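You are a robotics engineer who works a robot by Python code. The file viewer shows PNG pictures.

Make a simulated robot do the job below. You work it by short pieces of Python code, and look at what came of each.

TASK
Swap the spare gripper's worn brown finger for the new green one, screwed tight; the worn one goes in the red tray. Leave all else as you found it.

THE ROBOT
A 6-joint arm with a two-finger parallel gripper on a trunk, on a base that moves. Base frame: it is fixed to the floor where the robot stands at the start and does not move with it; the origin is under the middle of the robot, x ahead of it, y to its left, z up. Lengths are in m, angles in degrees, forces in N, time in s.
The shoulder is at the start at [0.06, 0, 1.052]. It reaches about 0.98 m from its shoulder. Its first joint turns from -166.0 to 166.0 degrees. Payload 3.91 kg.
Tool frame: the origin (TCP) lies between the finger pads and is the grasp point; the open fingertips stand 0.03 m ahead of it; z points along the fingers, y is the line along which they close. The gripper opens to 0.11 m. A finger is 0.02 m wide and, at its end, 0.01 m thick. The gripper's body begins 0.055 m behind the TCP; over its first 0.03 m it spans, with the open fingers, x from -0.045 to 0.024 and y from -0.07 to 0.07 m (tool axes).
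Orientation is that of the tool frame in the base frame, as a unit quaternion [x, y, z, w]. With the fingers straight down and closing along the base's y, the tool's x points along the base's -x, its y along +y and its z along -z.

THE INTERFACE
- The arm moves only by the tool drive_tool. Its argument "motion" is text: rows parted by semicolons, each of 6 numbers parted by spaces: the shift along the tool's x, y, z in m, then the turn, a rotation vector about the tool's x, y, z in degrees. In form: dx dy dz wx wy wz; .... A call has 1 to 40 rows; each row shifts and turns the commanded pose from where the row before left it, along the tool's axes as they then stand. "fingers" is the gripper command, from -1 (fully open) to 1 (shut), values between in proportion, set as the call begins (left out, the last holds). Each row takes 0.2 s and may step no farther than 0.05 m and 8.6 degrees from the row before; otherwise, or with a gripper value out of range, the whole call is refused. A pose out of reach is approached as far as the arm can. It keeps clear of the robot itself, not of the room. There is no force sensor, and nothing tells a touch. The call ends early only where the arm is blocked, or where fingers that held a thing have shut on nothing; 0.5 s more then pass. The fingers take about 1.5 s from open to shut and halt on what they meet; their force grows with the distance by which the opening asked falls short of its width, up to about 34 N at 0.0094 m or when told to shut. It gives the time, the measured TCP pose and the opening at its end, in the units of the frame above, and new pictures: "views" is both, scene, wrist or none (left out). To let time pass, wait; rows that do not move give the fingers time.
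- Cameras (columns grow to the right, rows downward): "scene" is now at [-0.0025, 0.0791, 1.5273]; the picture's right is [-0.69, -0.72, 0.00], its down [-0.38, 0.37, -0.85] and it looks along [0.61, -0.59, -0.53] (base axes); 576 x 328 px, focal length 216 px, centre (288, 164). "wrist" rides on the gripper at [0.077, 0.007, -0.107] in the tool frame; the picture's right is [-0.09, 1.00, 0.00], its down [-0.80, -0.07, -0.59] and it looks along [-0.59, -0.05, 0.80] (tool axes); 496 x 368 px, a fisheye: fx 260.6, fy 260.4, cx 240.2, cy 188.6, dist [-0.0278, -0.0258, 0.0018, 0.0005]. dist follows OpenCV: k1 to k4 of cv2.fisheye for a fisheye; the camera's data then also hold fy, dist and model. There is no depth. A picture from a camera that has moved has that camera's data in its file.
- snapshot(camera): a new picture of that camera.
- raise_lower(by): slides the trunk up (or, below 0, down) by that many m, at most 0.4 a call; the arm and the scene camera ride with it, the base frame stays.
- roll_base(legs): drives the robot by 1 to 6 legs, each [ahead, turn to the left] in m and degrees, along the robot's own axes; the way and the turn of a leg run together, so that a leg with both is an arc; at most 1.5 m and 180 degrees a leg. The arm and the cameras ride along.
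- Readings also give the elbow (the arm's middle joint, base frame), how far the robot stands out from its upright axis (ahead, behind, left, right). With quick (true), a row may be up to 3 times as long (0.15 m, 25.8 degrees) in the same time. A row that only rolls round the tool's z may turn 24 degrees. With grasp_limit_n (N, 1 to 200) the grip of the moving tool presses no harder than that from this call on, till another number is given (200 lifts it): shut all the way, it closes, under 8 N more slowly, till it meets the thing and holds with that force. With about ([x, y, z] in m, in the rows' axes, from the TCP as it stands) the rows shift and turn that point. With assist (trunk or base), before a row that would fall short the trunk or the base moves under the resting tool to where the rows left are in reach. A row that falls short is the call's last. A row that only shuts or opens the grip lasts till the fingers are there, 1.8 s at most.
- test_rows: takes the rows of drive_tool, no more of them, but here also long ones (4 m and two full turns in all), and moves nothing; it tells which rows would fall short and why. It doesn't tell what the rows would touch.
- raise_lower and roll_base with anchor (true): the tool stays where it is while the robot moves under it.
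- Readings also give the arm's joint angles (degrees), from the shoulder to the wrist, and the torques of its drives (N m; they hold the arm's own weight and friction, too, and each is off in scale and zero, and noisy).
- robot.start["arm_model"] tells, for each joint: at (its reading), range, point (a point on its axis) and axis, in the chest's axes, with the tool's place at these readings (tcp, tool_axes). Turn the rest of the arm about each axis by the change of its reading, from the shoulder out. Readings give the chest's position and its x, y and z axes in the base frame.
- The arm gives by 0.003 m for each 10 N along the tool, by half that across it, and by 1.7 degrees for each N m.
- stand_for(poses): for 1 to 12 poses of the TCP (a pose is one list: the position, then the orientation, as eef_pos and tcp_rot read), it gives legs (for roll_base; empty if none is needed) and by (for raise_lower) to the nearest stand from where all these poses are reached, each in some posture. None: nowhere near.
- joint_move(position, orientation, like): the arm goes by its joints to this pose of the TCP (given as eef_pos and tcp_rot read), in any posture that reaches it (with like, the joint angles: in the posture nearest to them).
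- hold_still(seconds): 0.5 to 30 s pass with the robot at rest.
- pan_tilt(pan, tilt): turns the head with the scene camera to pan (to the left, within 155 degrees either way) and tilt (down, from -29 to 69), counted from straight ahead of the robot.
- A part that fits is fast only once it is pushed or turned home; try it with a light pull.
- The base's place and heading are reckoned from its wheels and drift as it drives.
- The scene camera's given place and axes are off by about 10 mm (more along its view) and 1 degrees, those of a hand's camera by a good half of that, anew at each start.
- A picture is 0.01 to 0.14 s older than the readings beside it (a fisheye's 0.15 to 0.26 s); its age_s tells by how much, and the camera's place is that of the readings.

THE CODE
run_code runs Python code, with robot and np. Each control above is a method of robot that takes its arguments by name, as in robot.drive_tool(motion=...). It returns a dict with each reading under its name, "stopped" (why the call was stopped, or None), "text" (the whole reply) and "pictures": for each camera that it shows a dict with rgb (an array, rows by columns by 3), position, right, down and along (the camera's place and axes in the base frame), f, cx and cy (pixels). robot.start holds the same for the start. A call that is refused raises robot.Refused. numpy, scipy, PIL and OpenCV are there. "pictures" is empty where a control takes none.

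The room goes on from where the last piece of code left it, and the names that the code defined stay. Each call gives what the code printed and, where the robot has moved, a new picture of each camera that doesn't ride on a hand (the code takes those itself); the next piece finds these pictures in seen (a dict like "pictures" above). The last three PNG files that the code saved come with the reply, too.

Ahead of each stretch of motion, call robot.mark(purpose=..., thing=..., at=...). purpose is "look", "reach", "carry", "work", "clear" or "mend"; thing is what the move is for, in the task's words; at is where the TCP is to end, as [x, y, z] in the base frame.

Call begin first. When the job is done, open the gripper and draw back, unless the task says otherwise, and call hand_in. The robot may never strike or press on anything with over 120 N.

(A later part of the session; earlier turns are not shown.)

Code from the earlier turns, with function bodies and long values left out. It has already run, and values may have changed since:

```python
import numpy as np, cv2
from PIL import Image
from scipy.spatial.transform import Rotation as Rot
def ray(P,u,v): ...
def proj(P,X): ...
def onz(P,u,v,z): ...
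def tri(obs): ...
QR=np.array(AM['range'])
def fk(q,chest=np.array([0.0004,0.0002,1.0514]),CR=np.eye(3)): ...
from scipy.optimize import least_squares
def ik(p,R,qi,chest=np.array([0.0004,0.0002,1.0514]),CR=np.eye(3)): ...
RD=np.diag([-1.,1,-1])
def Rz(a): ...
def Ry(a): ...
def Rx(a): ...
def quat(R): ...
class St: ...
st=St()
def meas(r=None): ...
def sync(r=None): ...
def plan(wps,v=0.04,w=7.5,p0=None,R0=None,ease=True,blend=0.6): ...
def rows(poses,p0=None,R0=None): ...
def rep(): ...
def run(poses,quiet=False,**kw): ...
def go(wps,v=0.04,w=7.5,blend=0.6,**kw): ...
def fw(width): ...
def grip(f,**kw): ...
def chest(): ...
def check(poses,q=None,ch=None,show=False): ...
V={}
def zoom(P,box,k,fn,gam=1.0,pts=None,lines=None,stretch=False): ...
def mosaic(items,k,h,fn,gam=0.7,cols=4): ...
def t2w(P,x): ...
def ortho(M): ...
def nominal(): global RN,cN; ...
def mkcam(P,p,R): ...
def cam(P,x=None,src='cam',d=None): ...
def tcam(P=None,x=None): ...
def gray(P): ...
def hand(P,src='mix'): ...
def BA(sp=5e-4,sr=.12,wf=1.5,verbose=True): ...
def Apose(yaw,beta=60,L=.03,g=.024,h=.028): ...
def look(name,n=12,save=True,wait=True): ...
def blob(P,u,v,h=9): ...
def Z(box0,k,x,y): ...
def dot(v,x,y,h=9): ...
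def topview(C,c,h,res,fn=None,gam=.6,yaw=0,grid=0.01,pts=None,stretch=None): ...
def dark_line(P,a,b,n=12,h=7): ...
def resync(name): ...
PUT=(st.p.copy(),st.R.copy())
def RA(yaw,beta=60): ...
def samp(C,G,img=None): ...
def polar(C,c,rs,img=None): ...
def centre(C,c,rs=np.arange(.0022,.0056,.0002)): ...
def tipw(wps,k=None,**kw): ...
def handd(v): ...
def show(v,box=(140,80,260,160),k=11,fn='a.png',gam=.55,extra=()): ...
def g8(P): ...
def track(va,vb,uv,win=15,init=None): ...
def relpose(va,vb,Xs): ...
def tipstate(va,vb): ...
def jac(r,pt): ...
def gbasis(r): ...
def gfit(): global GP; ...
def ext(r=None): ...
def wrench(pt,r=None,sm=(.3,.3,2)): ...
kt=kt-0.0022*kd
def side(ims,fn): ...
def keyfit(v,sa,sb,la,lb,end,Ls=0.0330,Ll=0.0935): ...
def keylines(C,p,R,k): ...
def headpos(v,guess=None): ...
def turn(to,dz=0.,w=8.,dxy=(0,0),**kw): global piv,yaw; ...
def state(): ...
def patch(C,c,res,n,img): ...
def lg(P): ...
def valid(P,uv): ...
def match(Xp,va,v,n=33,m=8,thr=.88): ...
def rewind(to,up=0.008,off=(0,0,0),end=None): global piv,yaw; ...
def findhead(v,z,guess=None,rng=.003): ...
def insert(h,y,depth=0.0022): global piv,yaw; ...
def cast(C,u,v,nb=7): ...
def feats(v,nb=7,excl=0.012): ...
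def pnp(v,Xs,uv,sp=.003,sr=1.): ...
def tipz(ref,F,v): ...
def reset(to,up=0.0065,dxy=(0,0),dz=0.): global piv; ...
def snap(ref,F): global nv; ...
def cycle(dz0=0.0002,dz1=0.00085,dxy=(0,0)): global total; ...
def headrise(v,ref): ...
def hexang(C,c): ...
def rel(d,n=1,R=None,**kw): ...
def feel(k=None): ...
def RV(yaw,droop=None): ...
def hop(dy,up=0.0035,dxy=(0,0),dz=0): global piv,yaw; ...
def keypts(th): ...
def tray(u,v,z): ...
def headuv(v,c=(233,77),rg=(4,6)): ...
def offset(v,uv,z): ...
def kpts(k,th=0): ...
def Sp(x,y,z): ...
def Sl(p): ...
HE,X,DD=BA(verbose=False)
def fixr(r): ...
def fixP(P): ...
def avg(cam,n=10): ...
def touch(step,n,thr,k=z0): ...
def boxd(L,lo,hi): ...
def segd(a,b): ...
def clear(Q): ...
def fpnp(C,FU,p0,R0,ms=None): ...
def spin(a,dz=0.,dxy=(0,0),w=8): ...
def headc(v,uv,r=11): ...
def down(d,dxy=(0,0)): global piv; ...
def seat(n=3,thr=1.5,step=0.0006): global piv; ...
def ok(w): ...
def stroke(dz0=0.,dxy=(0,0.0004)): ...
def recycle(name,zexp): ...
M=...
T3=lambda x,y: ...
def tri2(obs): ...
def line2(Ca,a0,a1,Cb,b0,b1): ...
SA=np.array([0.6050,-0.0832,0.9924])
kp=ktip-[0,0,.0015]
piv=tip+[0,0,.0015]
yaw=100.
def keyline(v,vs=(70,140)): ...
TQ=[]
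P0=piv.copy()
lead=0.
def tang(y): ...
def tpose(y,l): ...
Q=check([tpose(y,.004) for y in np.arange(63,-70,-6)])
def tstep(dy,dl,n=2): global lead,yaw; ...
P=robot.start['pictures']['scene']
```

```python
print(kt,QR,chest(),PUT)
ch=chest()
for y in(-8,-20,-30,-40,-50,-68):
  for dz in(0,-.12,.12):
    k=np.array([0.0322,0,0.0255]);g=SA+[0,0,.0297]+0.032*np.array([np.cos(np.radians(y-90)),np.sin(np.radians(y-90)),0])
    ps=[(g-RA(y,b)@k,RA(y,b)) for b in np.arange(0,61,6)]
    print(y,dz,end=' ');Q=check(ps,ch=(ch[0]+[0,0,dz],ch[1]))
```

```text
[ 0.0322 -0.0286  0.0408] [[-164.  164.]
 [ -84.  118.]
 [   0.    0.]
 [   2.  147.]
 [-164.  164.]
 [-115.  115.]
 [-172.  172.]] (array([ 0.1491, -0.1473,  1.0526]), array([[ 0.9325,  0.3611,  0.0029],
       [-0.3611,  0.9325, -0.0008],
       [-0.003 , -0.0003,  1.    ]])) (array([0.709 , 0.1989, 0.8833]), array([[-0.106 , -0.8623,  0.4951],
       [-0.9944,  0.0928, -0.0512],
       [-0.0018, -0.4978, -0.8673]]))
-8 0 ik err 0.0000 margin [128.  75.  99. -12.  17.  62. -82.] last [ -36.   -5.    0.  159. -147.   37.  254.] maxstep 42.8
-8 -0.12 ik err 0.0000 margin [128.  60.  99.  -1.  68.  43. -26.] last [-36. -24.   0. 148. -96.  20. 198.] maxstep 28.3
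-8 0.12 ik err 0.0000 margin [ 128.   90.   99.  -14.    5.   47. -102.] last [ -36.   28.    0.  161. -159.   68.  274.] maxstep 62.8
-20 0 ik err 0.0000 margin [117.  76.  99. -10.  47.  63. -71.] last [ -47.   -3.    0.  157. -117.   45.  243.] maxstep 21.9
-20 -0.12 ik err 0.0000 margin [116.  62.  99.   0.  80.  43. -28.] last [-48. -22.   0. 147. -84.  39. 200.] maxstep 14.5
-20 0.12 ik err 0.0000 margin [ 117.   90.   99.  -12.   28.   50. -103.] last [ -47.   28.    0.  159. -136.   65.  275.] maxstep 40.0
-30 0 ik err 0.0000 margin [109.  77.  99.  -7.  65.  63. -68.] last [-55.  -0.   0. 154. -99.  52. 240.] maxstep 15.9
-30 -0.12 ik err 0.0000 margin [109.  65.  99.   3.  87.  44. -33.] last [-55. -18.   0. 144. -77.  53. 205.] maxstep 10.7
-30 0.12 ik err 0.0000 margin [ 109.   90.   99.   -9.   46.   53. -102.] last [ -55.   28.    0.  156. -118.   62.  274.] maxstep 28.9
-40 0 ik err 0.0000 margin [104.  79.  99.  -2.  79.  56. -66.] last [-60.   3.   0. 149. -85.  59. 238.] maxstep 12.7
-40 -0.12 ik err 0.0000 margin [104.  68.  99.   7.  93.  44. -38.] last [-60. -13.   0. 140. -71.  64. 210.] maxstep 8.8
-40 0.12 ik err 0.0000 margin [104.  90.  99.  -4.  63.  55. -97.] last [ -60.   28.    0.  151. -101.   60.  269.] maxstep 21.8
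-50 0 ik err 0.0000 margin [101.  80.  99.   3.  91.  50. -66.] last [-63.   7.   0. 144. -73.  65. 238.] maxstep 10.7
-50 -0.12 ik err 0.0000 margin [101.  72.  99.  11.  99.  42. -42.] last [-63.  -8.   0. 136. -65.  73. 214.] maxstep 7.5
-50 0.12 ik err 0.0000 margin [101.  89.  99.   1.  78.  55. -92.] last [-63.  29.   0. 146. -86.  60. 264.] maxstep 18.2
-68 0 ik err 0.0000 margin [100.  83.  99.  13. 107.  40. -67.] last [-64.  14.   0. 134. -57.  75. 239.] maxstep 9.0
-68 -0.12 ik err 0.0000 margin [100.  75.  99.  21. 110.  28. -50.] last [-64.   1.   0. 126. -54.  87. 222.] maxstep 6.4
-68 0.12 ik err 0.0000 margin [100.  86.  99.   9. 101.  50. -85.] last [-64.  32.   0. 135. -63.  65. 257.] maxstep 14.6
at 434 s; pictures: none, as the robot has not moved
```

```python
y=-8
k=np.array([0,0,0.0255]);g=SA+[0,0,.0297]+0.032*np.array([np.cos(np.radians(y-90)),np.sin(np.radians(y-90)),0])
for y in(-8,-14):
  g=SA+[0,0,.0297]+0.032*np.array([np.cos(np.radians(y-90)),np.sin(np.radians(y-90)),0])
  ps=[(g-RA(y,b)@k,RA(y,b)) for b in np.arange(0,61,6)]
  for back in(0,.1,.2):
    for dz in(0,-.15,-.2,-.25,-.3):
        c=(ch[0]+[0,0,dz]-back*ch[1][:,0],ch[1]);print(y,back,dz,end=' ');Q=check(ps,ch=c);pts=fk(Q[-1],*c)[2];print('      elbow in chest',np.round(c[1].T@(pts[3]-c[0]),3))
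print(robot.stand_for(poses=[list(p)+list(Rot.from_matrix(R).as_quat()) for p,R in(ps[0],ps[5],ps[-1],PUT)])['text'])
print(robot.test_rows(motion=rows(ps))['text'])
```

```text
-8 0 0 ik err 0.0000 margin [120.  77.  99. -10.  28.  62. -77.] last [ -44.   -3.    0.  157. -136.   39.  249.] maxstep 32.4
      elbow in chest [0.073 0.012 0.402]
-8 0 -0.15 ik err 0.0000 margin [120.  60.  99.   4.  84.  39. -13.] last [-44. -24.   0. 143. -80.  27. 185.] maxstep 19.7
      elbow in chest [-0.033 -0.089  0.381]
-8 0 -0.2 ik err 0.0000 margin [120.  57.  99.  10. 100.  31.   5.] last [-44. -27.   0. 137. -64.  30. 167.] maxstep 15.8
      elbow in chest [-0.047 -0.102  0.374]
-8 0 -0.25 ik err 0.0000 margin [120.  56.  99.  17. 112.  23.  19.] last [-44. -28.   0. 130. -52.  34. 153.] maxstep 12.4
      elbow in chest [-0.053 -0.109  0.37 ]
-8 0 -0.3 ik err 0.0000 margin [120.  55.  99.  25. 120.  15.  28.] last [-44. -29.   0. 122. -44.  39. 144.] maxstep 9.9
      elbow in chest [-0.054 -0.11   0.369]
-8 0.1 0 ik err 0.0000 margin [134.  88.  99.   2.  11.  58. -83.] last [ -30.    7.    0.  145. -153.   34.  255.] maxstep 48.8
      elbow in chest [0.134 0.043 0.393]
-8 0.1 -0.15 ik err 0.0000 margin [134.  73.  99.  14.  70.  36. -21.] last [-30. -11.   0. 133. -94.  15. 193.] maxstep 35.9
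      elbow in chest [ 0.026 -0.02   0.4  ]
-8 0.1 -0.2 ik err 0.0000 margin [134.  70.  99.  20. 101.  28.  11.] last [-30. -14.   0. 127. -63.  17. 161.] maxstep 24.1
      elbow in chest [ 0.007 -0.031  0.397]
-8 0.1 -0.25 ik err 0.0000 margin [134.  68.  99.  26. 120.  20.  32.] last [-30. -16.   0. 121. -44.  22. 140.] maxstep 14.7
      elbow in chest [-0.003 -0.037  0.395]
-8 0.1 -0.3 ik err 0.0000 margin [134.  67.  99.  33. 131.  12.  43.] last [-30. -17.   0. 114. -33.  28. 129.] maxstep 9.6
      elbow in chest [-0.008 -0.039  0.394]
-8 0.2 0 ik err 0.0000 margin [141.  88.  99.  17.   2.  51. -87.] last [ -23.   16.    0.  130. -162.   28.  259.] maxstep 73.2
      elbow in chest [0.197 0.057 0.373]
-8 0.2 -0.15 ik err 0.0000 margin [141.  86.  99.  27.  62.  30. -25.] last [ -23.    2.    0.  120. -102.    8.  197.] maxstep 57.8
      elbow in chest [0.106 0.019 0.399]
-8 0.2 -0.2 ik err 0.0000 margin [141.  83.  99.  32. 111.  22.  25.] last [-23.  -1.   0. 115. -53.  10. 147.] maxstep 27.1
      elbow in chest [0.088 0.011 0.401]
-8 0.2 -0.25 ik err 0.0000 margin [141.  81.  99.  38. 133.  12.  48.] last [-23.  -3.   0. 109. -31.  16. 124.] maxstep 12.5
      elbow in chest [0.076 0.007 0.402]
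-8 0.2 -0.3 ik err 0.0000 margin [141.  80.  99.  24. 143.  -2.  58.] last [-23.  -4.   0. 102. -21.  23. 114.] maxstep 14.5
      elbow in chest [0.071 0.004 0.402]
-14 0 0 ik err 0.0000 margin [115.  78.  99.  -8.  42.  62. -73.] last [ -49.   -2.    0.  155. -122.   43.  245.] maxstep 24.0
      elbow in chest [0.078 0.02  0.401]
-14 0 -0.15 ik err 0.0000 margin [115.  62.  99.   5.  85.  39. -18.] last [-49. -22.   0. 142. -79.  36. 190.] maxstep 14.9
      elbow in chest [-0.018 -0.089  0.384]
-14 0 -0.2 ik err 0.0000 margin [115.  59.  99.  11.  97.  31.  -3.] last [-49. -25.   0. 136. -67.  39. 175.] maxstep 13.0
      elbow in chest [-0.03  -0.103  0.378]
-14 0 -0.25 ik err 0.0000 margin [115.  57.  99.  18. 106.  23.   8.] last [-49. -27.   0. 129. -58.  43. 164.] maxstep 11.3
      elbow in chest [-0.037 -0.111  0.374]
-14 0 -0.3 ik err 0.0000 margin [115.  57.  99.  26. 112.  15.  17.] last [-49. -27.   0. 121. -52.  47. 155.] maxstep 9.7
      elbow in chest [-0.038 -0.112  0.373]
-14 0.1 0 ik err 0.0000 margin [130.  88.  99.   3.  26.  58. -76.] last [ -34.    7.    0.  144. -138.   36.  248.] maxstep 33.4
      elbow in chest [0.133 0.05  0.392]
-14 0.1 -0.15 ik err 0.0000 margin [130.  74.  99.  15.  75.  36. -21.] last [-34. -10.   0. 132. -89.  23. 193.] maxstep 23.3
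      elbow in chest [ 0.031 -0.019  0.4  ]
-14 0.1 -0.2 ik err 0.0000 margin [130.  71.  99.  20.  95.  29.   0.] last [-34. -13.   0. 127. -69.  25. 172.] maxstep 19.1
      elbow in chest [ 0.014 -0.031  0.398]
-14 0.1 -0.25 ik err 0.0000 margin [130.  69.  99.  27. 109.  21.  17.] last [-34. -15.   0. 120. -55.  29. 155.] maxstep 14.5
      elbow in chest [ 0.003 -0.039  0.396]
-14 0.1 -0.3 ik err 0.0000 margin [130.  68.  99.  34. 119.  12.  28.] last [-34. -16.   0. 113. -45.  34. 144.] maxstep 11.0
      elbow in chest [-0.001 -0.041  0.395]
-14 0.2 0 ik err 0.0000 margin [138.  89.  99.  17.  18.  51. -77.] last [ -26.   17.    0.  130. -146.   30.  249.] maxstep 42.5
      elbow in chest [0.195 0.065 0.373]
-14 0.2 -0.15 ik err 0.0000 margin [138.  86.  99.  27.  72.  30. -20.] last [-26.   2.   0. 120. -92.  16. 192.] maxstep 33.0
      elbow in chest [0.106 0.022 0.399]
-14 0.2 -0.2 ik err 0.0000 margin [138.  83.  99.  32.  98.  22.   7.] last [-26.  -1.   0. 115. -66.  18. 165.] maxstep 24.1
      elbow in chest [0.089 0.014 0.401]
-14 0.2 -0.25 ik err 0.0000 margin [138.  81.  99.  38. 116.  12.  27.] last [-26.  -3.   0. 109. -48.  22. 145.] maxstep 15.8
      elbow in chest [0.077 0.008 0.402]
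-14 0.2 -0.3 ik err 0.0000 margin [138.  81.  99.  27. 127.  -1.  39.] last [-26.  -3.   0. 102. -37.  28. 133.] maxstep 13.1
      elbow in chest [0.072 0.006 0.402]
legs: [[0.0, -90.0], [0.075, 0.0], [0.0, 90.0]]
by: 0.0
would fall short: row 8, 9, 10, 11 (row 8: joint 6 at its end (1 is at the shoulder); short by 0.004 m and 6.0 degrees; the last pose is in reach with the trunk moved by -0.15 m; with assist the robot looks for a place from which the rows are in reach)
at 434 s; pictures: scene
```

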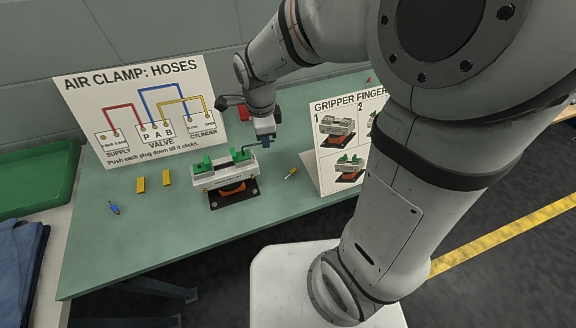

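```python
robot.mark(purpose='work',thing='take the load off the hex key',at=list(tpose(-8,0)[0]))
w=tstep(7,-lead,5)
look('x13',20);print(wrench(SA));rep()
```

```text
t 435.1 yaw -8 lead 0.0 lag 0.2 Ft -0.6 [-0.83 -1.48  1.72  0.18  0.04 -0.  ] 0.08 0.0036 None
[-0.7  -0.22 -1.13  0.07 -0.06 -0.02]
t 435.6 p [ 0.5935 -0.148   1.0424] err mm [-2.2  1.5 -1.9] rot [-0.47  0.2   0.15] w 0.0036 stop None
   q [-24.3, 5.6, 0.0, 122.3, -0.5, 52.2, 101.3] tq [0.13, -11.37, 0.06, -8.08, 0.12, -0.22, 0.06] chest [ 0.1476 -0.1464  1.0519]
at 436 s; pictures: scene, w.png
```

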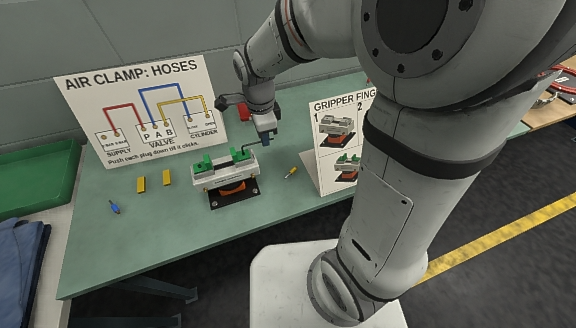

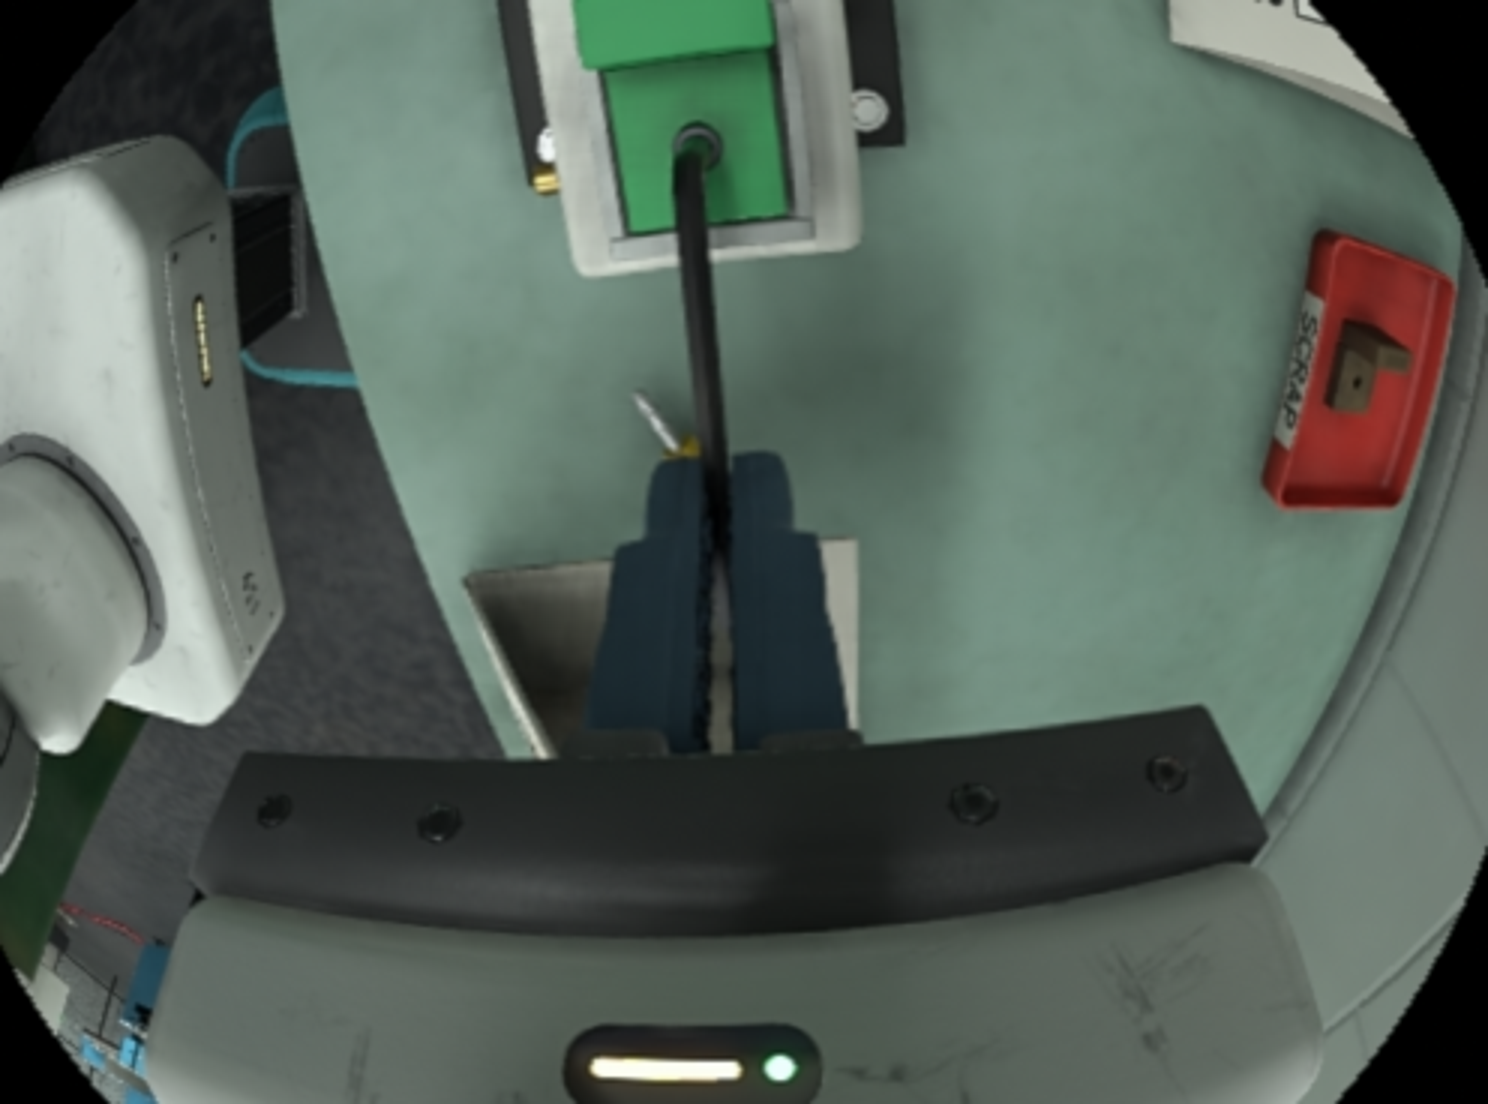

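```python
piv=P0.copy();yaw=-7
robot.mark(purpose='clear',thing='let the hex key stand in the socket for the regrip',at=list(piv-RV(yaw,4.5)@kp))
run([(piv-[0,0,.0004*a/4.5]-RV(-8+a/4.5,a)@kp,RV(-8+a/4.5,a)) for a in(1,2.6,4,4.5)],quiet=True);w=feel(kp)
grip(fw(0.028),quiet=True);look('x14',30);feel(kp);V['sx14']=avg('scene',20)
side([zoom(V[v],(170,10,330,250),4,None,gam=.7) for v in('x13','x14')]+[zoom(V['sx14'],(225,115,295,185),10,None,gam=.7)],'a.png')
```

```text
t 436.9 read [-1.9  1.7 -4.7] W [-0.67  0.15  0.85  0.03  0.02  0.  ] g 0.0036 None
t 438.1 read [-1.8  1.7 -4.9] W [ 0.1  -0.86  0.37  0.18  0.01  0.06] g 0.0279 None
at 438 s; pictures: scene, w.png, a.png
```

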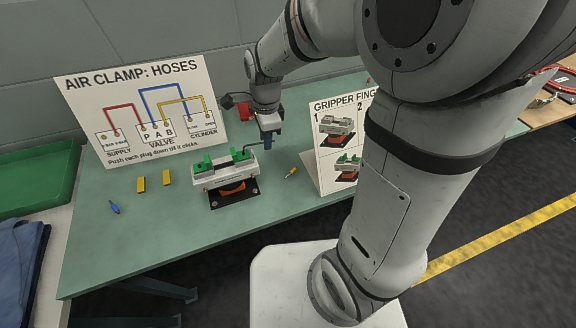

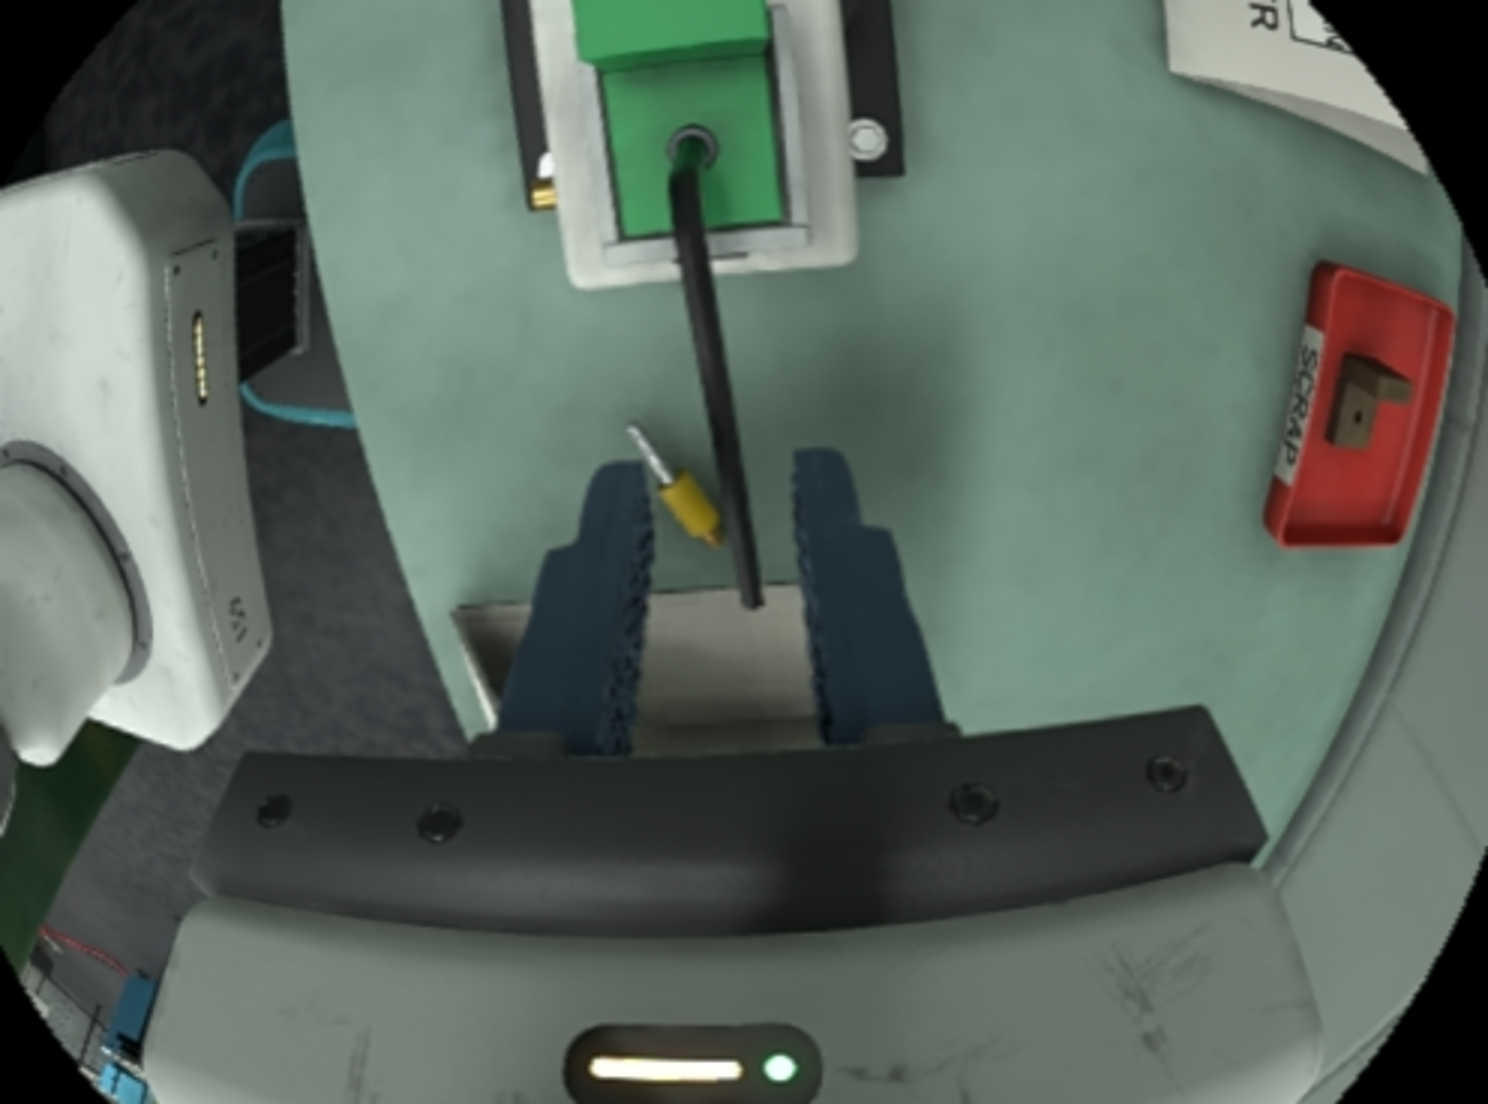

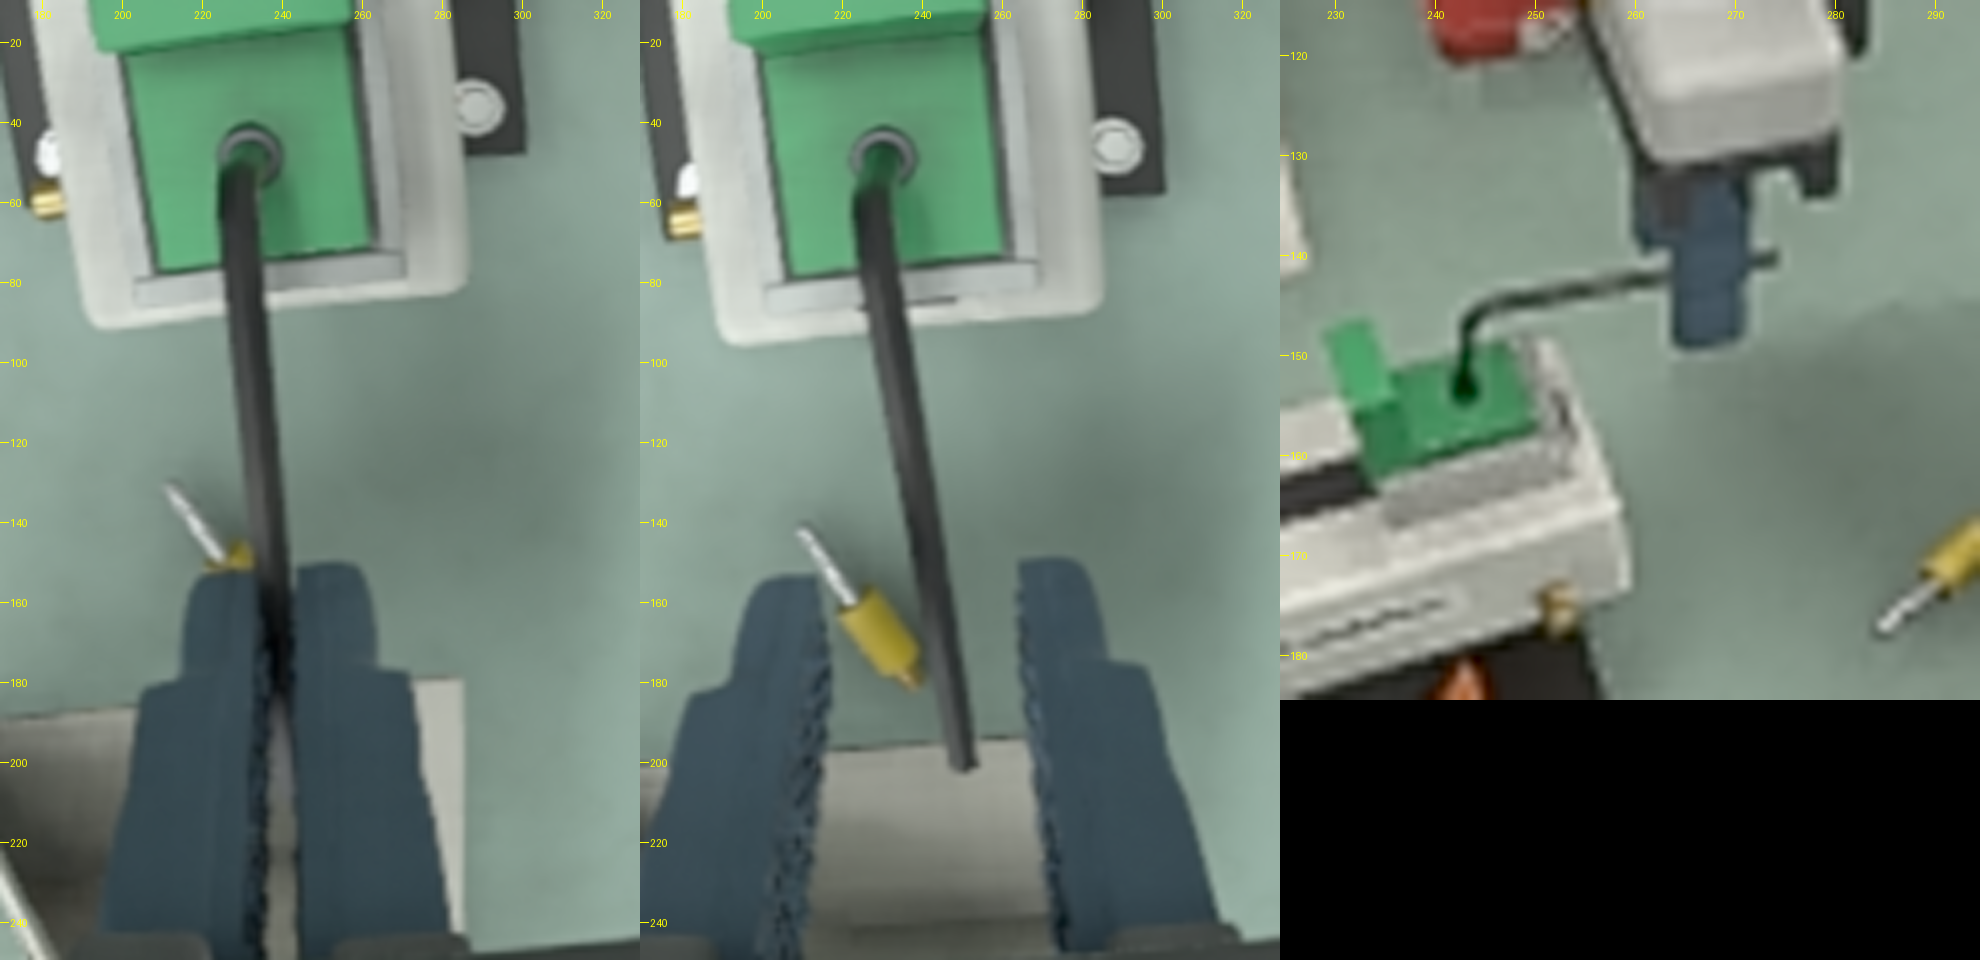

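```python
e6=tray(238.8,206.8,0.0234);LK=0.067-e6[0];print('len',LK)
hd=tray(229.7,48.6,0.0523);print(hd)
def keypose(x):  # extra droop, yaw, roll in the tool frame about the socket
    Rk_=Rot.from_rotvec(np.radians([x[2],x[0],x[1]])).as_matrix();pv=hd+[0,0,.0018];return [pv+Rk_@np.array([-s,0,-.0313]) for s in(0.008,LK)],Rk_
def f(x):
    (a,b),_=keypose(x);return np.r_[proj(tcam(),b)-[250,200.5],proj(tcam(),a)[0]-227.5]
r=least_squares(f,[0,0,0]);print(r.x,r.fun,proj(tcam(),keypose(r.x)[0][0]))
p,R=hand(V['x14']);(a,b),Rk_=keypose(r.x);sh=SA-(p+R@hd);KA,KB=p+sh+R@a,p+sh+R@b;dd=(KB-KA)/np.linalg.norm(KB-KA)
print('shift',sh*1e3,KA,KB,'yaw',np.degrees(np.arctan2(dd[1],dd[0]))+90,'droop',-np.degrees(np.arcsin(dd[2])))
DD['x14']=np.r_[sh,0,0,0]
print(type(st).__dict__.keys())
robot.mark(purpose='reach',thing='hex key, slanted grip for laying it back',at=list(st.p))
st.r=robot.raise_lower(by=-0.24,anchor=True);rep();look('x15',30)
```

```text
len 0.09382184795210109
[ 0.0674 -0.0007  0.0523]
[ 5.3551 -3.7924 -2.8035] [ 0. -0.  0.] [227.5     75.0142]
shift [ 2.2437 -2.3133  2.5897] [ 0.6026 -0.096   1.0201] [ 0.5982 -0.1805  1.0061] yaw -2.9679922855410297 droop 9.397339186127867
dict_keys(['__module__', '__firstlineno__', '__static_attributes__', '__dict__', '__weakref__', '__doc__', 'r'])
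t 442.2 p [ 0.5953 -0.1517  1.0395] err mm [-1.  2.  1.] rot [-0.36  0.03  0.12] w 0.0279 stop None
   q [-21.4, -2.4, 0.0, 93.6, 4.1, 88.5, 97.1] tq [0.5, -8.98, 0.36, -8.47, 0.14, -0.14, -0.02] chest [ 0.1477 -0.1458  0.8116]
at 443 s; pictures: scene, w.png
```

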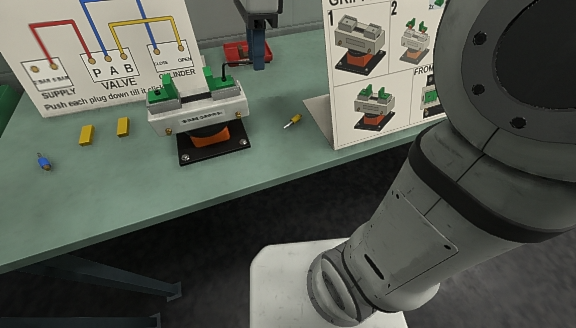

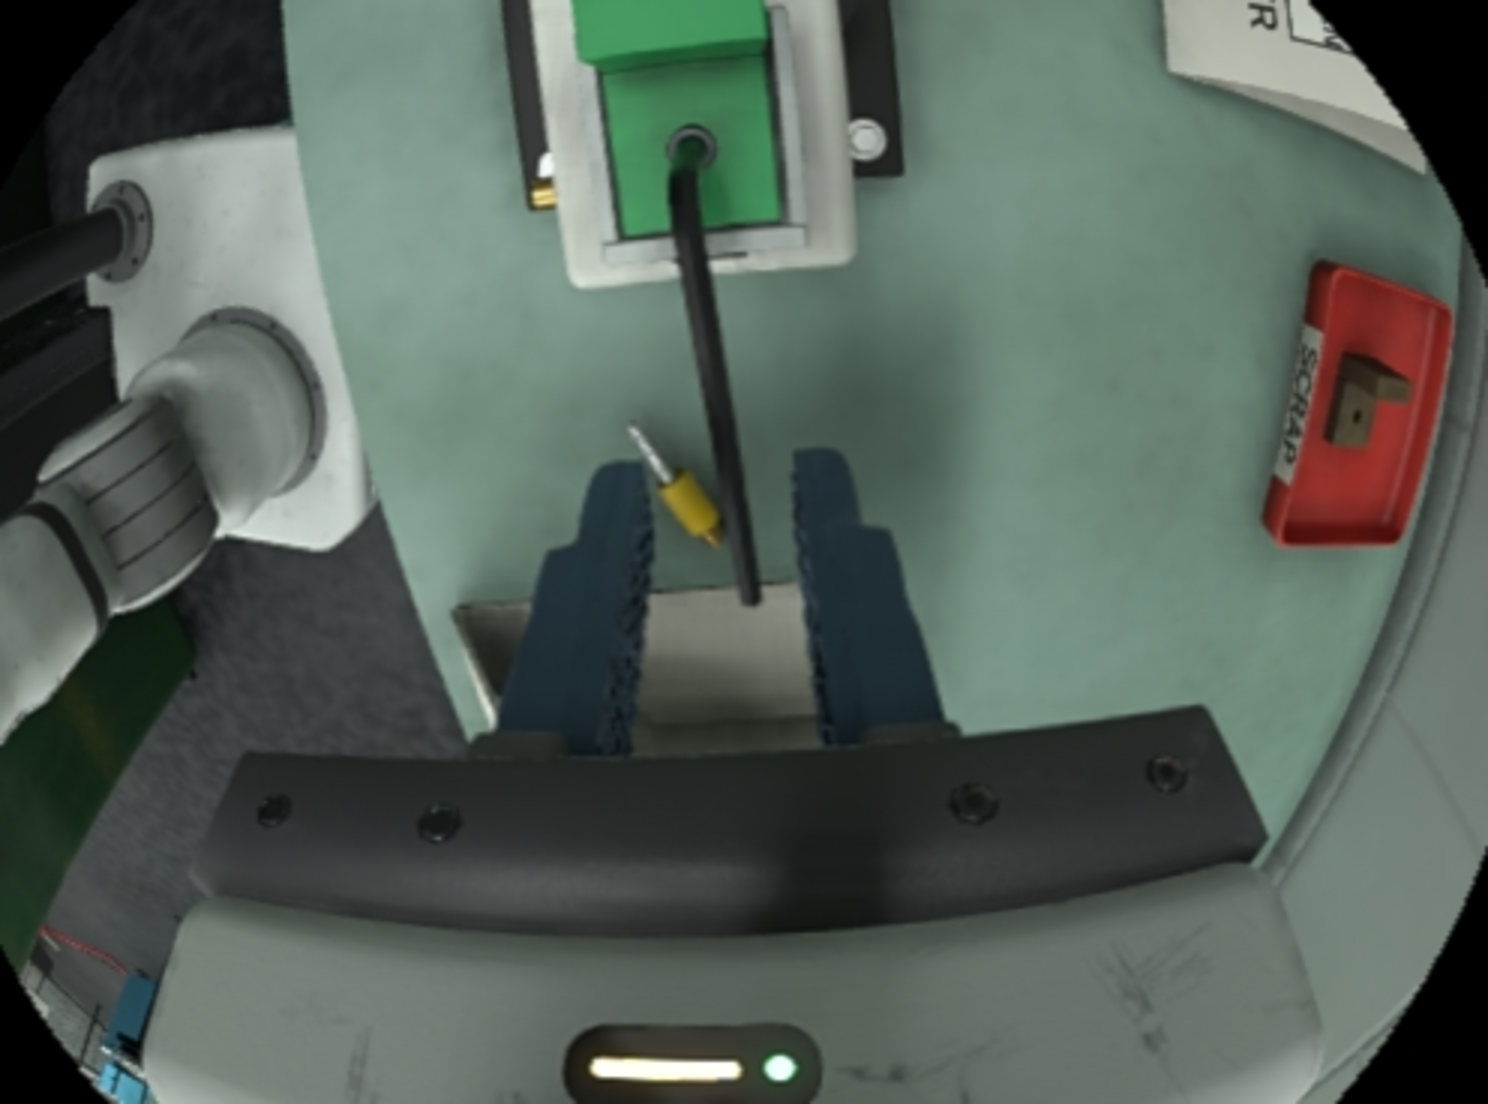

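```python
F14=feats('x14');relpose('x14','x15',F14);resync('x15')
def RAd(y,b,d): return Rz(y)@Rx(d)@Ry(-b)@Rz(-90)@RD
kg=np.array([0,0,0.0255]);g=KA+0.024*dd-[0,0,.0002]
g0=st.p+st.R@kg;print(g0,g)
ps=tipw([((g0+g)/2+[0.001,0,-.001],RAd(-4.5,14,6.5)),(g,RAd(-3.2,32,8.5)),(g,RAd(-3.2,61,9.6))],k=kg,v=.008,w=5)
Q=check(ps);clear(Q);t=robot.test_rows(motion=rows(ps))['text'];print(t)
if 'would fall short: row' not in t:
    robot.mark(purpose='reach',thing='hex key, slanted grip for laying it back',at=list(ps[-1][0]))
    run(ps);look('x16',30);feel(kg)
    DD['x16']=DD['x15'];C=cam('x16',d=DD['x16'])
    zoom(V['x16'],(140,70,300,250),6,'a.png',gam=.7,pts=[proj(C,a) for a in(SA,KA,KB,g)])
```

```text
x15 true-read [ 1.89 -2.03  1.68 -0.01 -0.06 -0.13] n 27 med res 0.37
[ 0.5974 -0.1519  1.0153] [ 0.6014 -0.1196  1.016 ]
ik err 0.0000 margin [131.  54.  99.  13. 135.  29.  38.] last [-33. -30.   0. 134. -29.  17. 134.] maxstep 10.1
clear fingers/body/cam/wrist/forearm/upper [0.108 0.073 0.148 0.078 0.126 0.176] [0 0 0 0 0 0]
would fall short: row 11, 12, 13 (row 11: the arm would meet the robot's body; short by 0.002 m and 5.0 degrees; no clear posture reaches the last pose from here; it does with the base 0.1 m ahead and 0.0 to the left; it does with the tool turned by [-6.0, -9.0, -11.0] degrees about the base axes; with assist the robot looks for a place from which the rows are in reach)
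at 443 s; pictures: scene
```

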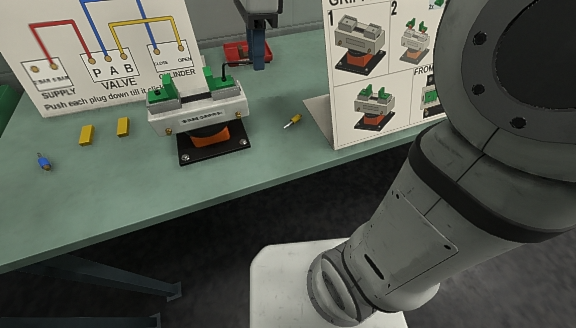

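```python
ch=chest()
for q in Q[7:]: print(np.round(q),np.round(ch[1].T@(fk(q,*ch)[2][3]-ch[0]),3))
for back in(.05,.07,.09):
    c=(ch[0]-back*ch[1][:,0],ch[1]);print(back,end=' ');Q2=check(ps,ch=c);print('   ',np.round(c[1].T@(fk(Q2[-1],*c)[2][3]-c[0]),3))
for d_,y_,b_ in[(0,-3,60),(4,-8,56),(9.6,-3,52)]:
    p2=tipw([((g0+g)/2,RAd(-4.5,14,4)),(g,RAd(y_,32,d_)),(g,RAd(y_,b_,d_))],k=kg,v=.008,w=5);print(d_,y_,b_,robot.test_rows(motion=rows(p2))['text'][:150])
```

```text
[-27. -21.   0. 116.   2.  49. 101.] [-0.035 -0.049  0.387]
[-28. -23.   0. 119.   0.  43. 103.] [-0.047 -0.057  0.383]
[-29. -25.   0. 123.  -2.  37. 106.] [-0.058 -0.065  0.379]
[-30. -27.   0. 126.  -6.  31. 110.] [-0.067 -0.073  0.374]
[-31. -28.   0. 129. -12.  25. 116.] [-0.075 -0.081  0.37 ]
[-32. -30.   0. 132. -22.  20. 126.] [-0.08  -0.088  0.366]
[-33. -30.   0. 134. -29.  17. 134.] [-0.082 -0.092  0.365]
0.05 ik err 0.0000 margin [138.  61.  99.  17. 151.  28.  57.] last [-26. -23.   0. 130. -13.  13. 115.] maxstep 6.6
    [-0.05  -0.055  0.383]
0.07 ik err 0.0000 margin [139.  64.  99.  19. 157.  27.  65.] last [-25. -20.   0. 128.  -6.  11. 107.] maxstep 6.8
    [-0.034 -0.043  0.388]
0.09 ik err 0.0000 margin [141.  67.  99.  21. 156.  27.  73.] last [-23. -17.   0. 126.   2.  11.  99.] maxstep 6.9
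    [-0.018 -0.033  0.393]
0 -3 60 would fall short: row 12, 13 (row 12: the arm would meet the robot's body; short by 0.002 m and 4.0 degrees; the last pose is in reach with the trunk 
4 -8 56 would fall short: row 12 (row 12: the arm would meet the robot's body; short by 0.002 m and 5.0 degrees; the last pose is in reach with the trunk move
9.6 -3 52 would fall short: row 11 (row 11: the arm would meet the robot's body; short by 0.002 m and 5.0 degrees; the last pose is in reach with the trunk move
at 443 s; pictures: scene
```

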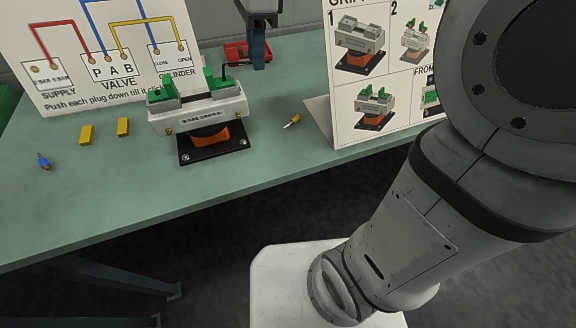

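```python
robot.mark(purpose='reach',thing='hex key, slanted grip for laying it back',at=list(ps[-1][0]))
run(tipw([((g0+g)/2+[0.001,0,-.001],RAd(-4.5,14,6.5)),(g,RAd(-3.2,30,8.5))],k=kg,v=.008,w=5));look('x16',20,save=False)
st.r=robot.roll_base(legs=[[-0.07,0]],anchor=True);rep();look('x17',20)
DD['x16']=DD['x15'];C=cam('x16',d=DD['x16']);pts=[proj(C,a) for a in(SA,KA,KB,g)]
side([zoom(V[v],(160,70,320,290),5,None,gam=.7,pts=pts) for v in('x16','x17')],'a.png')
```

```text
t 444.7 p [ 0.587  -0.1195  1.0353] err mm [-1.4  2.7 -2.6] rot [-0.04  0.02  0.3 ] w 0.0279 stop None
   q [-26.7, -18.4, 0.0, 113.2, 3.7, 54.4, 99.4] tq [0.21, -4.24, 0.24, -9.17, 0.24, -0.74, 0.03] chest [ 0.1478 -0.1457  0.8117]
t 447.2 p [ 0.5868 -0.1212  1.0336] err mm [-1.7  1.  -4.3] rot [0.04 0.17 0.07] w 0.0279 stop None
   q [-21.6, -9.1, 0.0, 105.3, 7.0, 53.4, 93.0] tq [-0.28, -8.12, 0.31, -8.64, 0.1, -0.7, 0.08] chest [ 0.0804 -0.1213  0.812 ]
at 448 s; pictures: scene, w.png, a.png
```

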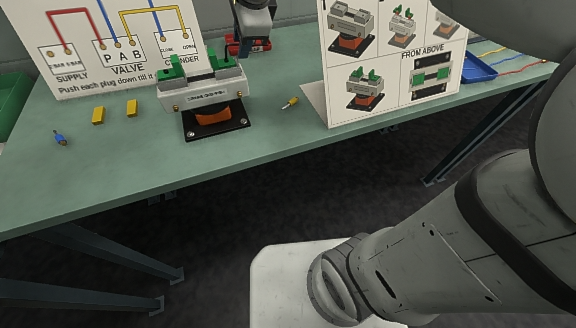

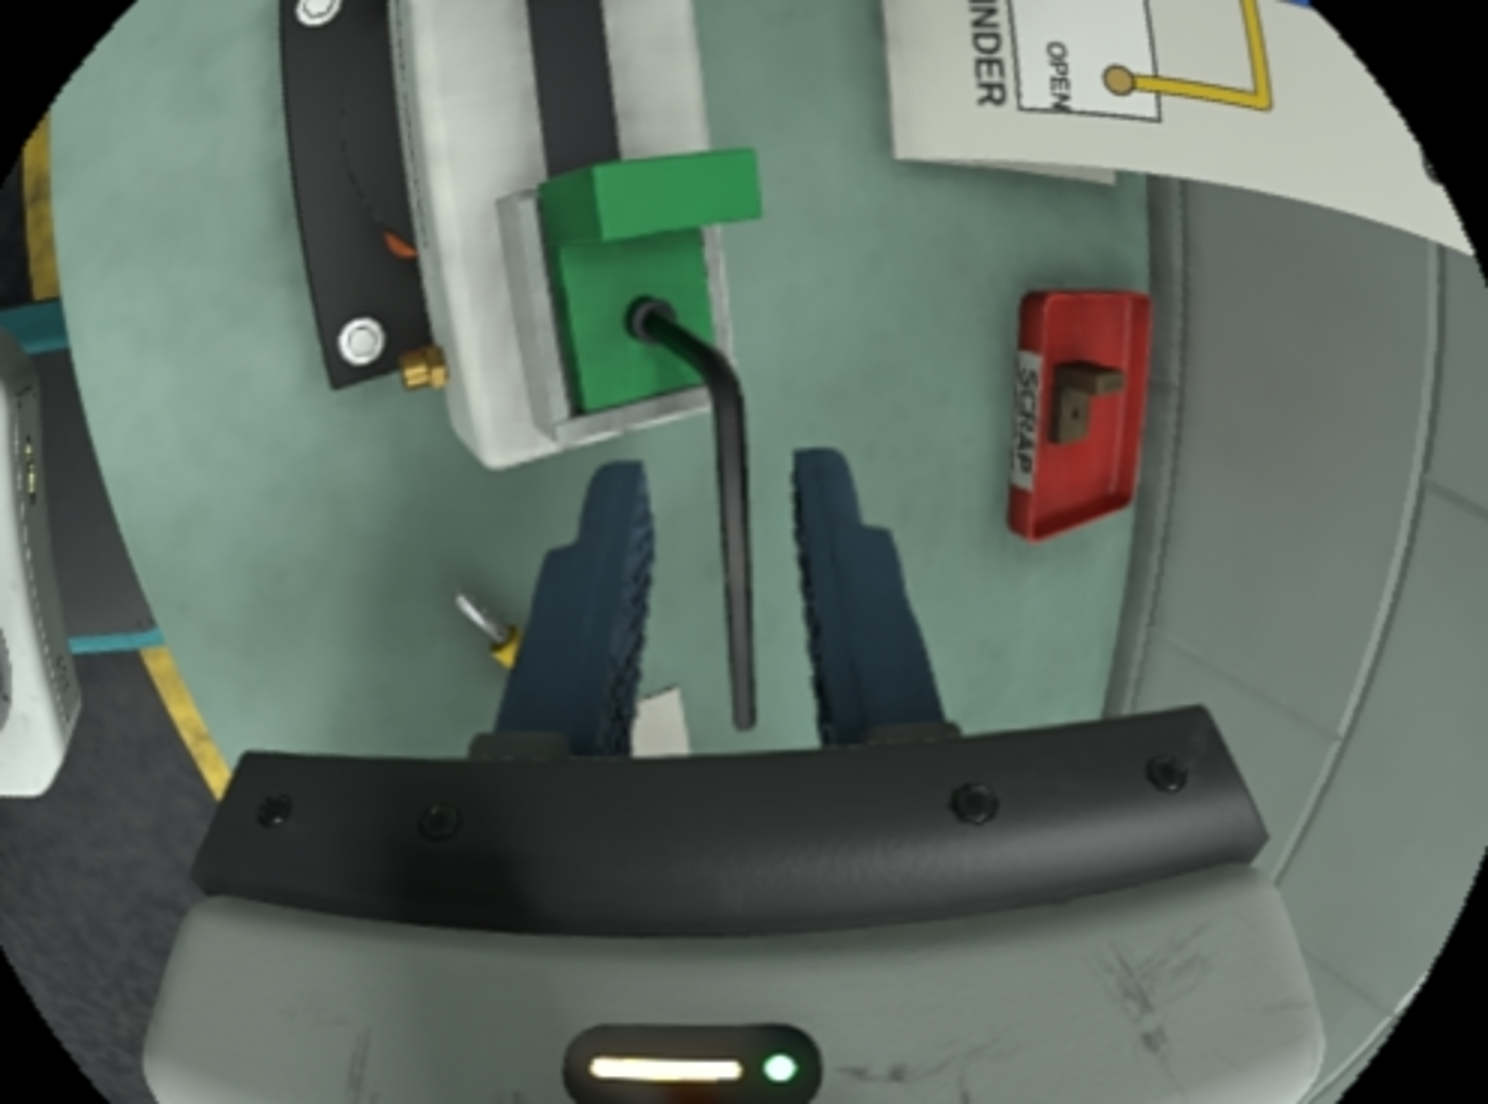

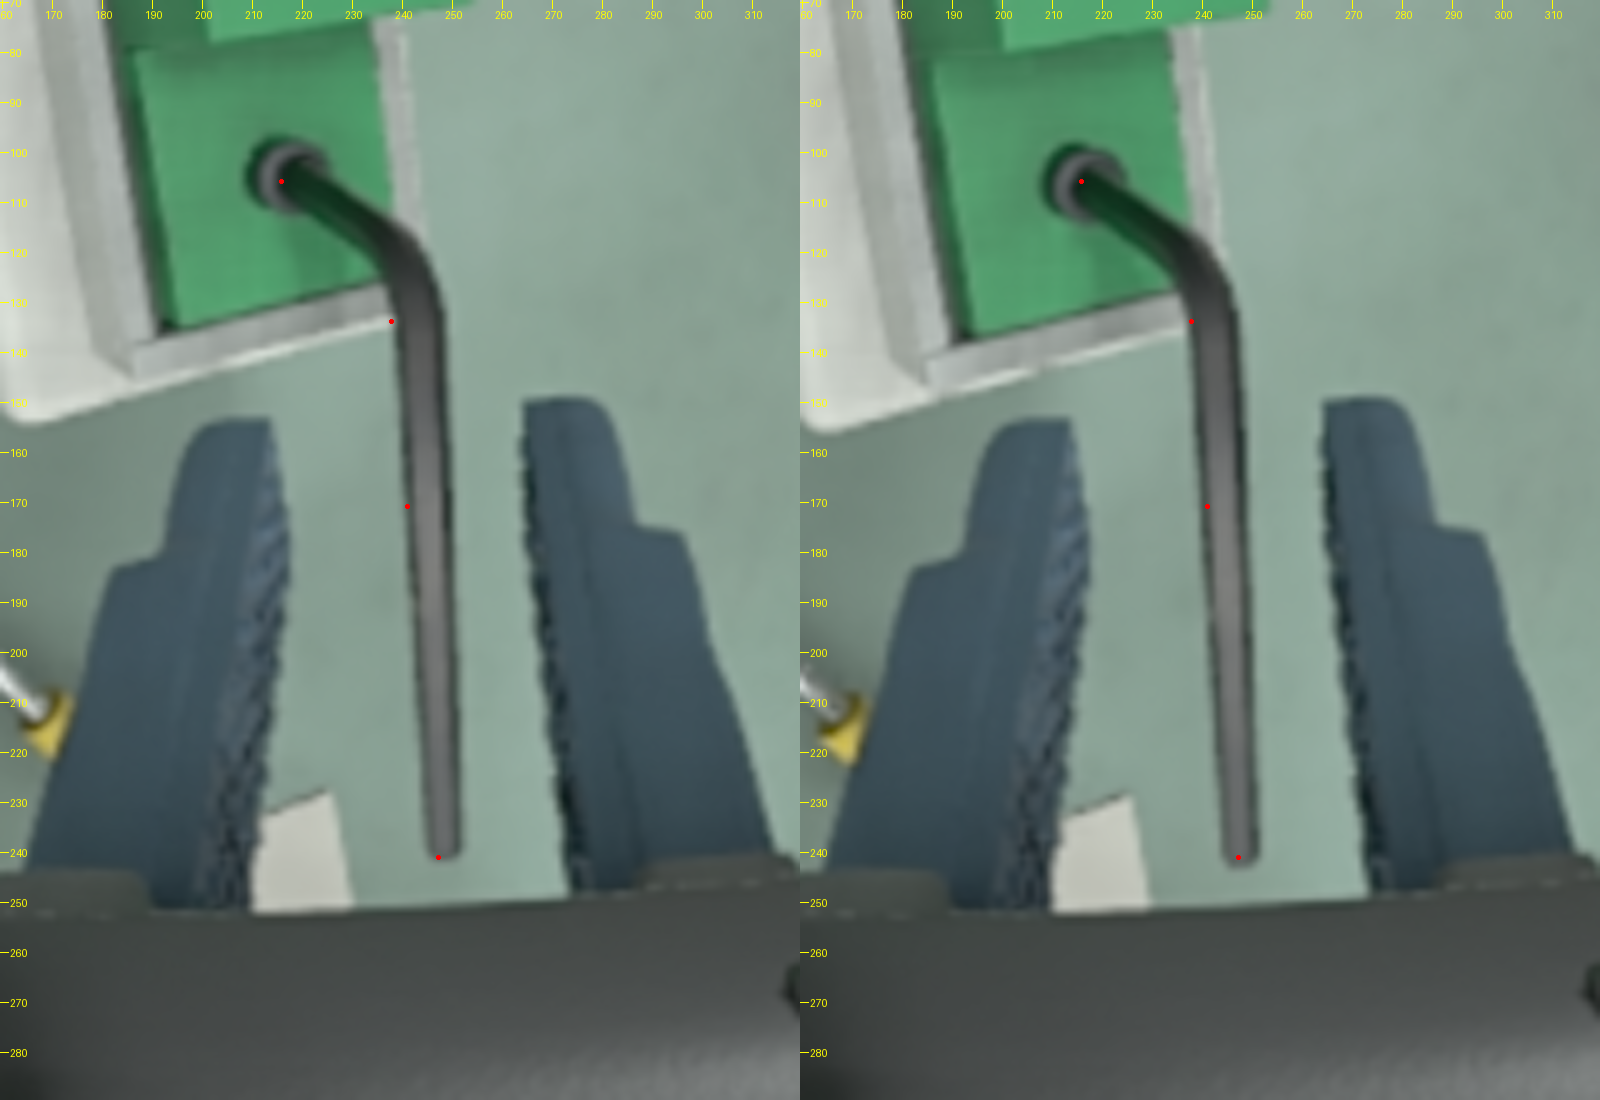

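```python
M.update({'u_no':Sp(-.0157,.0187,1.0123),'u_fo':Sp(.0162,.0195,1.0123),'u_ni':Sp(-.016,.0322,1.0123),'u_fi':Sp(.0158,.033,1.0123),'head':SA})
o17={'u_no':T3(603,241),'u_ni':T3(594,166),'u_fi':T3(754,149),'u_fo':T3(762,216),'b_no':(194.2,137.0),'boltR':T3(361,341),'plR':T3(332,390),'dOpen':T3(1119,79),'head':(216.9,106.5)}
Xs=np.array([M[k] for k in o17]);uv=np.array(list(o17.values()));pnp('x17',Xs,uv);C17=cam('x17',d=DD['x17']);print(np.round(proj(C17,Xs)-uv,1).tolist())
C15=cam('x15',d=DD['x15']);print(proj(C15,SA))
print(tri2([(C15,(229.8,48.8)),(C17,(216.9,106.5))]))
A0,A1=line2(C17,(242.5,140),(247.3,238),C15,(228.2,76),(249,198));dd=(A1-A0)/np.linalg.norm(A1-A0)
print(A0,A1,'yaw',np.degrees(np.arctan2(dd[1],dd[0]))+90,'droop',-np.degrees(np.arcsin(dd[2])))
cor=A0+dd*((SA-A0)@dd);print('corner',cor,cor-SA,np.linalg.norm(cor-SA))
print(tri2([(C15,(249.3,200)),(C17,(247.4,241))]))
side([zoom(V['x15'],(205,35,275,215),6,None,gam=.7,pts=[(228.2,76),(249,198),(229.8,48.8)]),zoom(V['x17'],(200,90,270,250),6,None,gam=.7,pts=[(242.5,140),(247.3,238),(216.9,106.5)]),zoom(V['x17'],(203,93,238,128),20,None,gam=.6)],'a.png')
```

```text
x17 true-read [ 1.46 -0.25  1.19  0.22  0.06  0.11] n 9 med res 0.41
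[[-0.1, -0.0], [-0.9, 0.1], [-0.0, -0.6], [0.3, -0.2], [0.4, 0.1], [0.3, -0.3], [-0.1, -0.0], [-0.1, 0.1], [1.6, 0.3]]
[229.5638  48.5579]
(array([ 0.605 , -0.0833,  0.9898]), [array([ 0. , -0.2]), array([-0. ,  0.2])])
[ 0.6028 -0.0988  1.0204] [ 0.5979 -0.1761  1.0051] yaw -3.63199825995207 droop 11.149133289672351
corner [ 0.6034 -0.089   1.0223] [-0.0016 -0.0058  0.0299] 0.030541103590483048
(array([ 0.5978, -0.1815,  1.0036]), [array([ 0.3, -1.4]), array([0.1, 1.3])])
at 448 s; pictures: a.png
```

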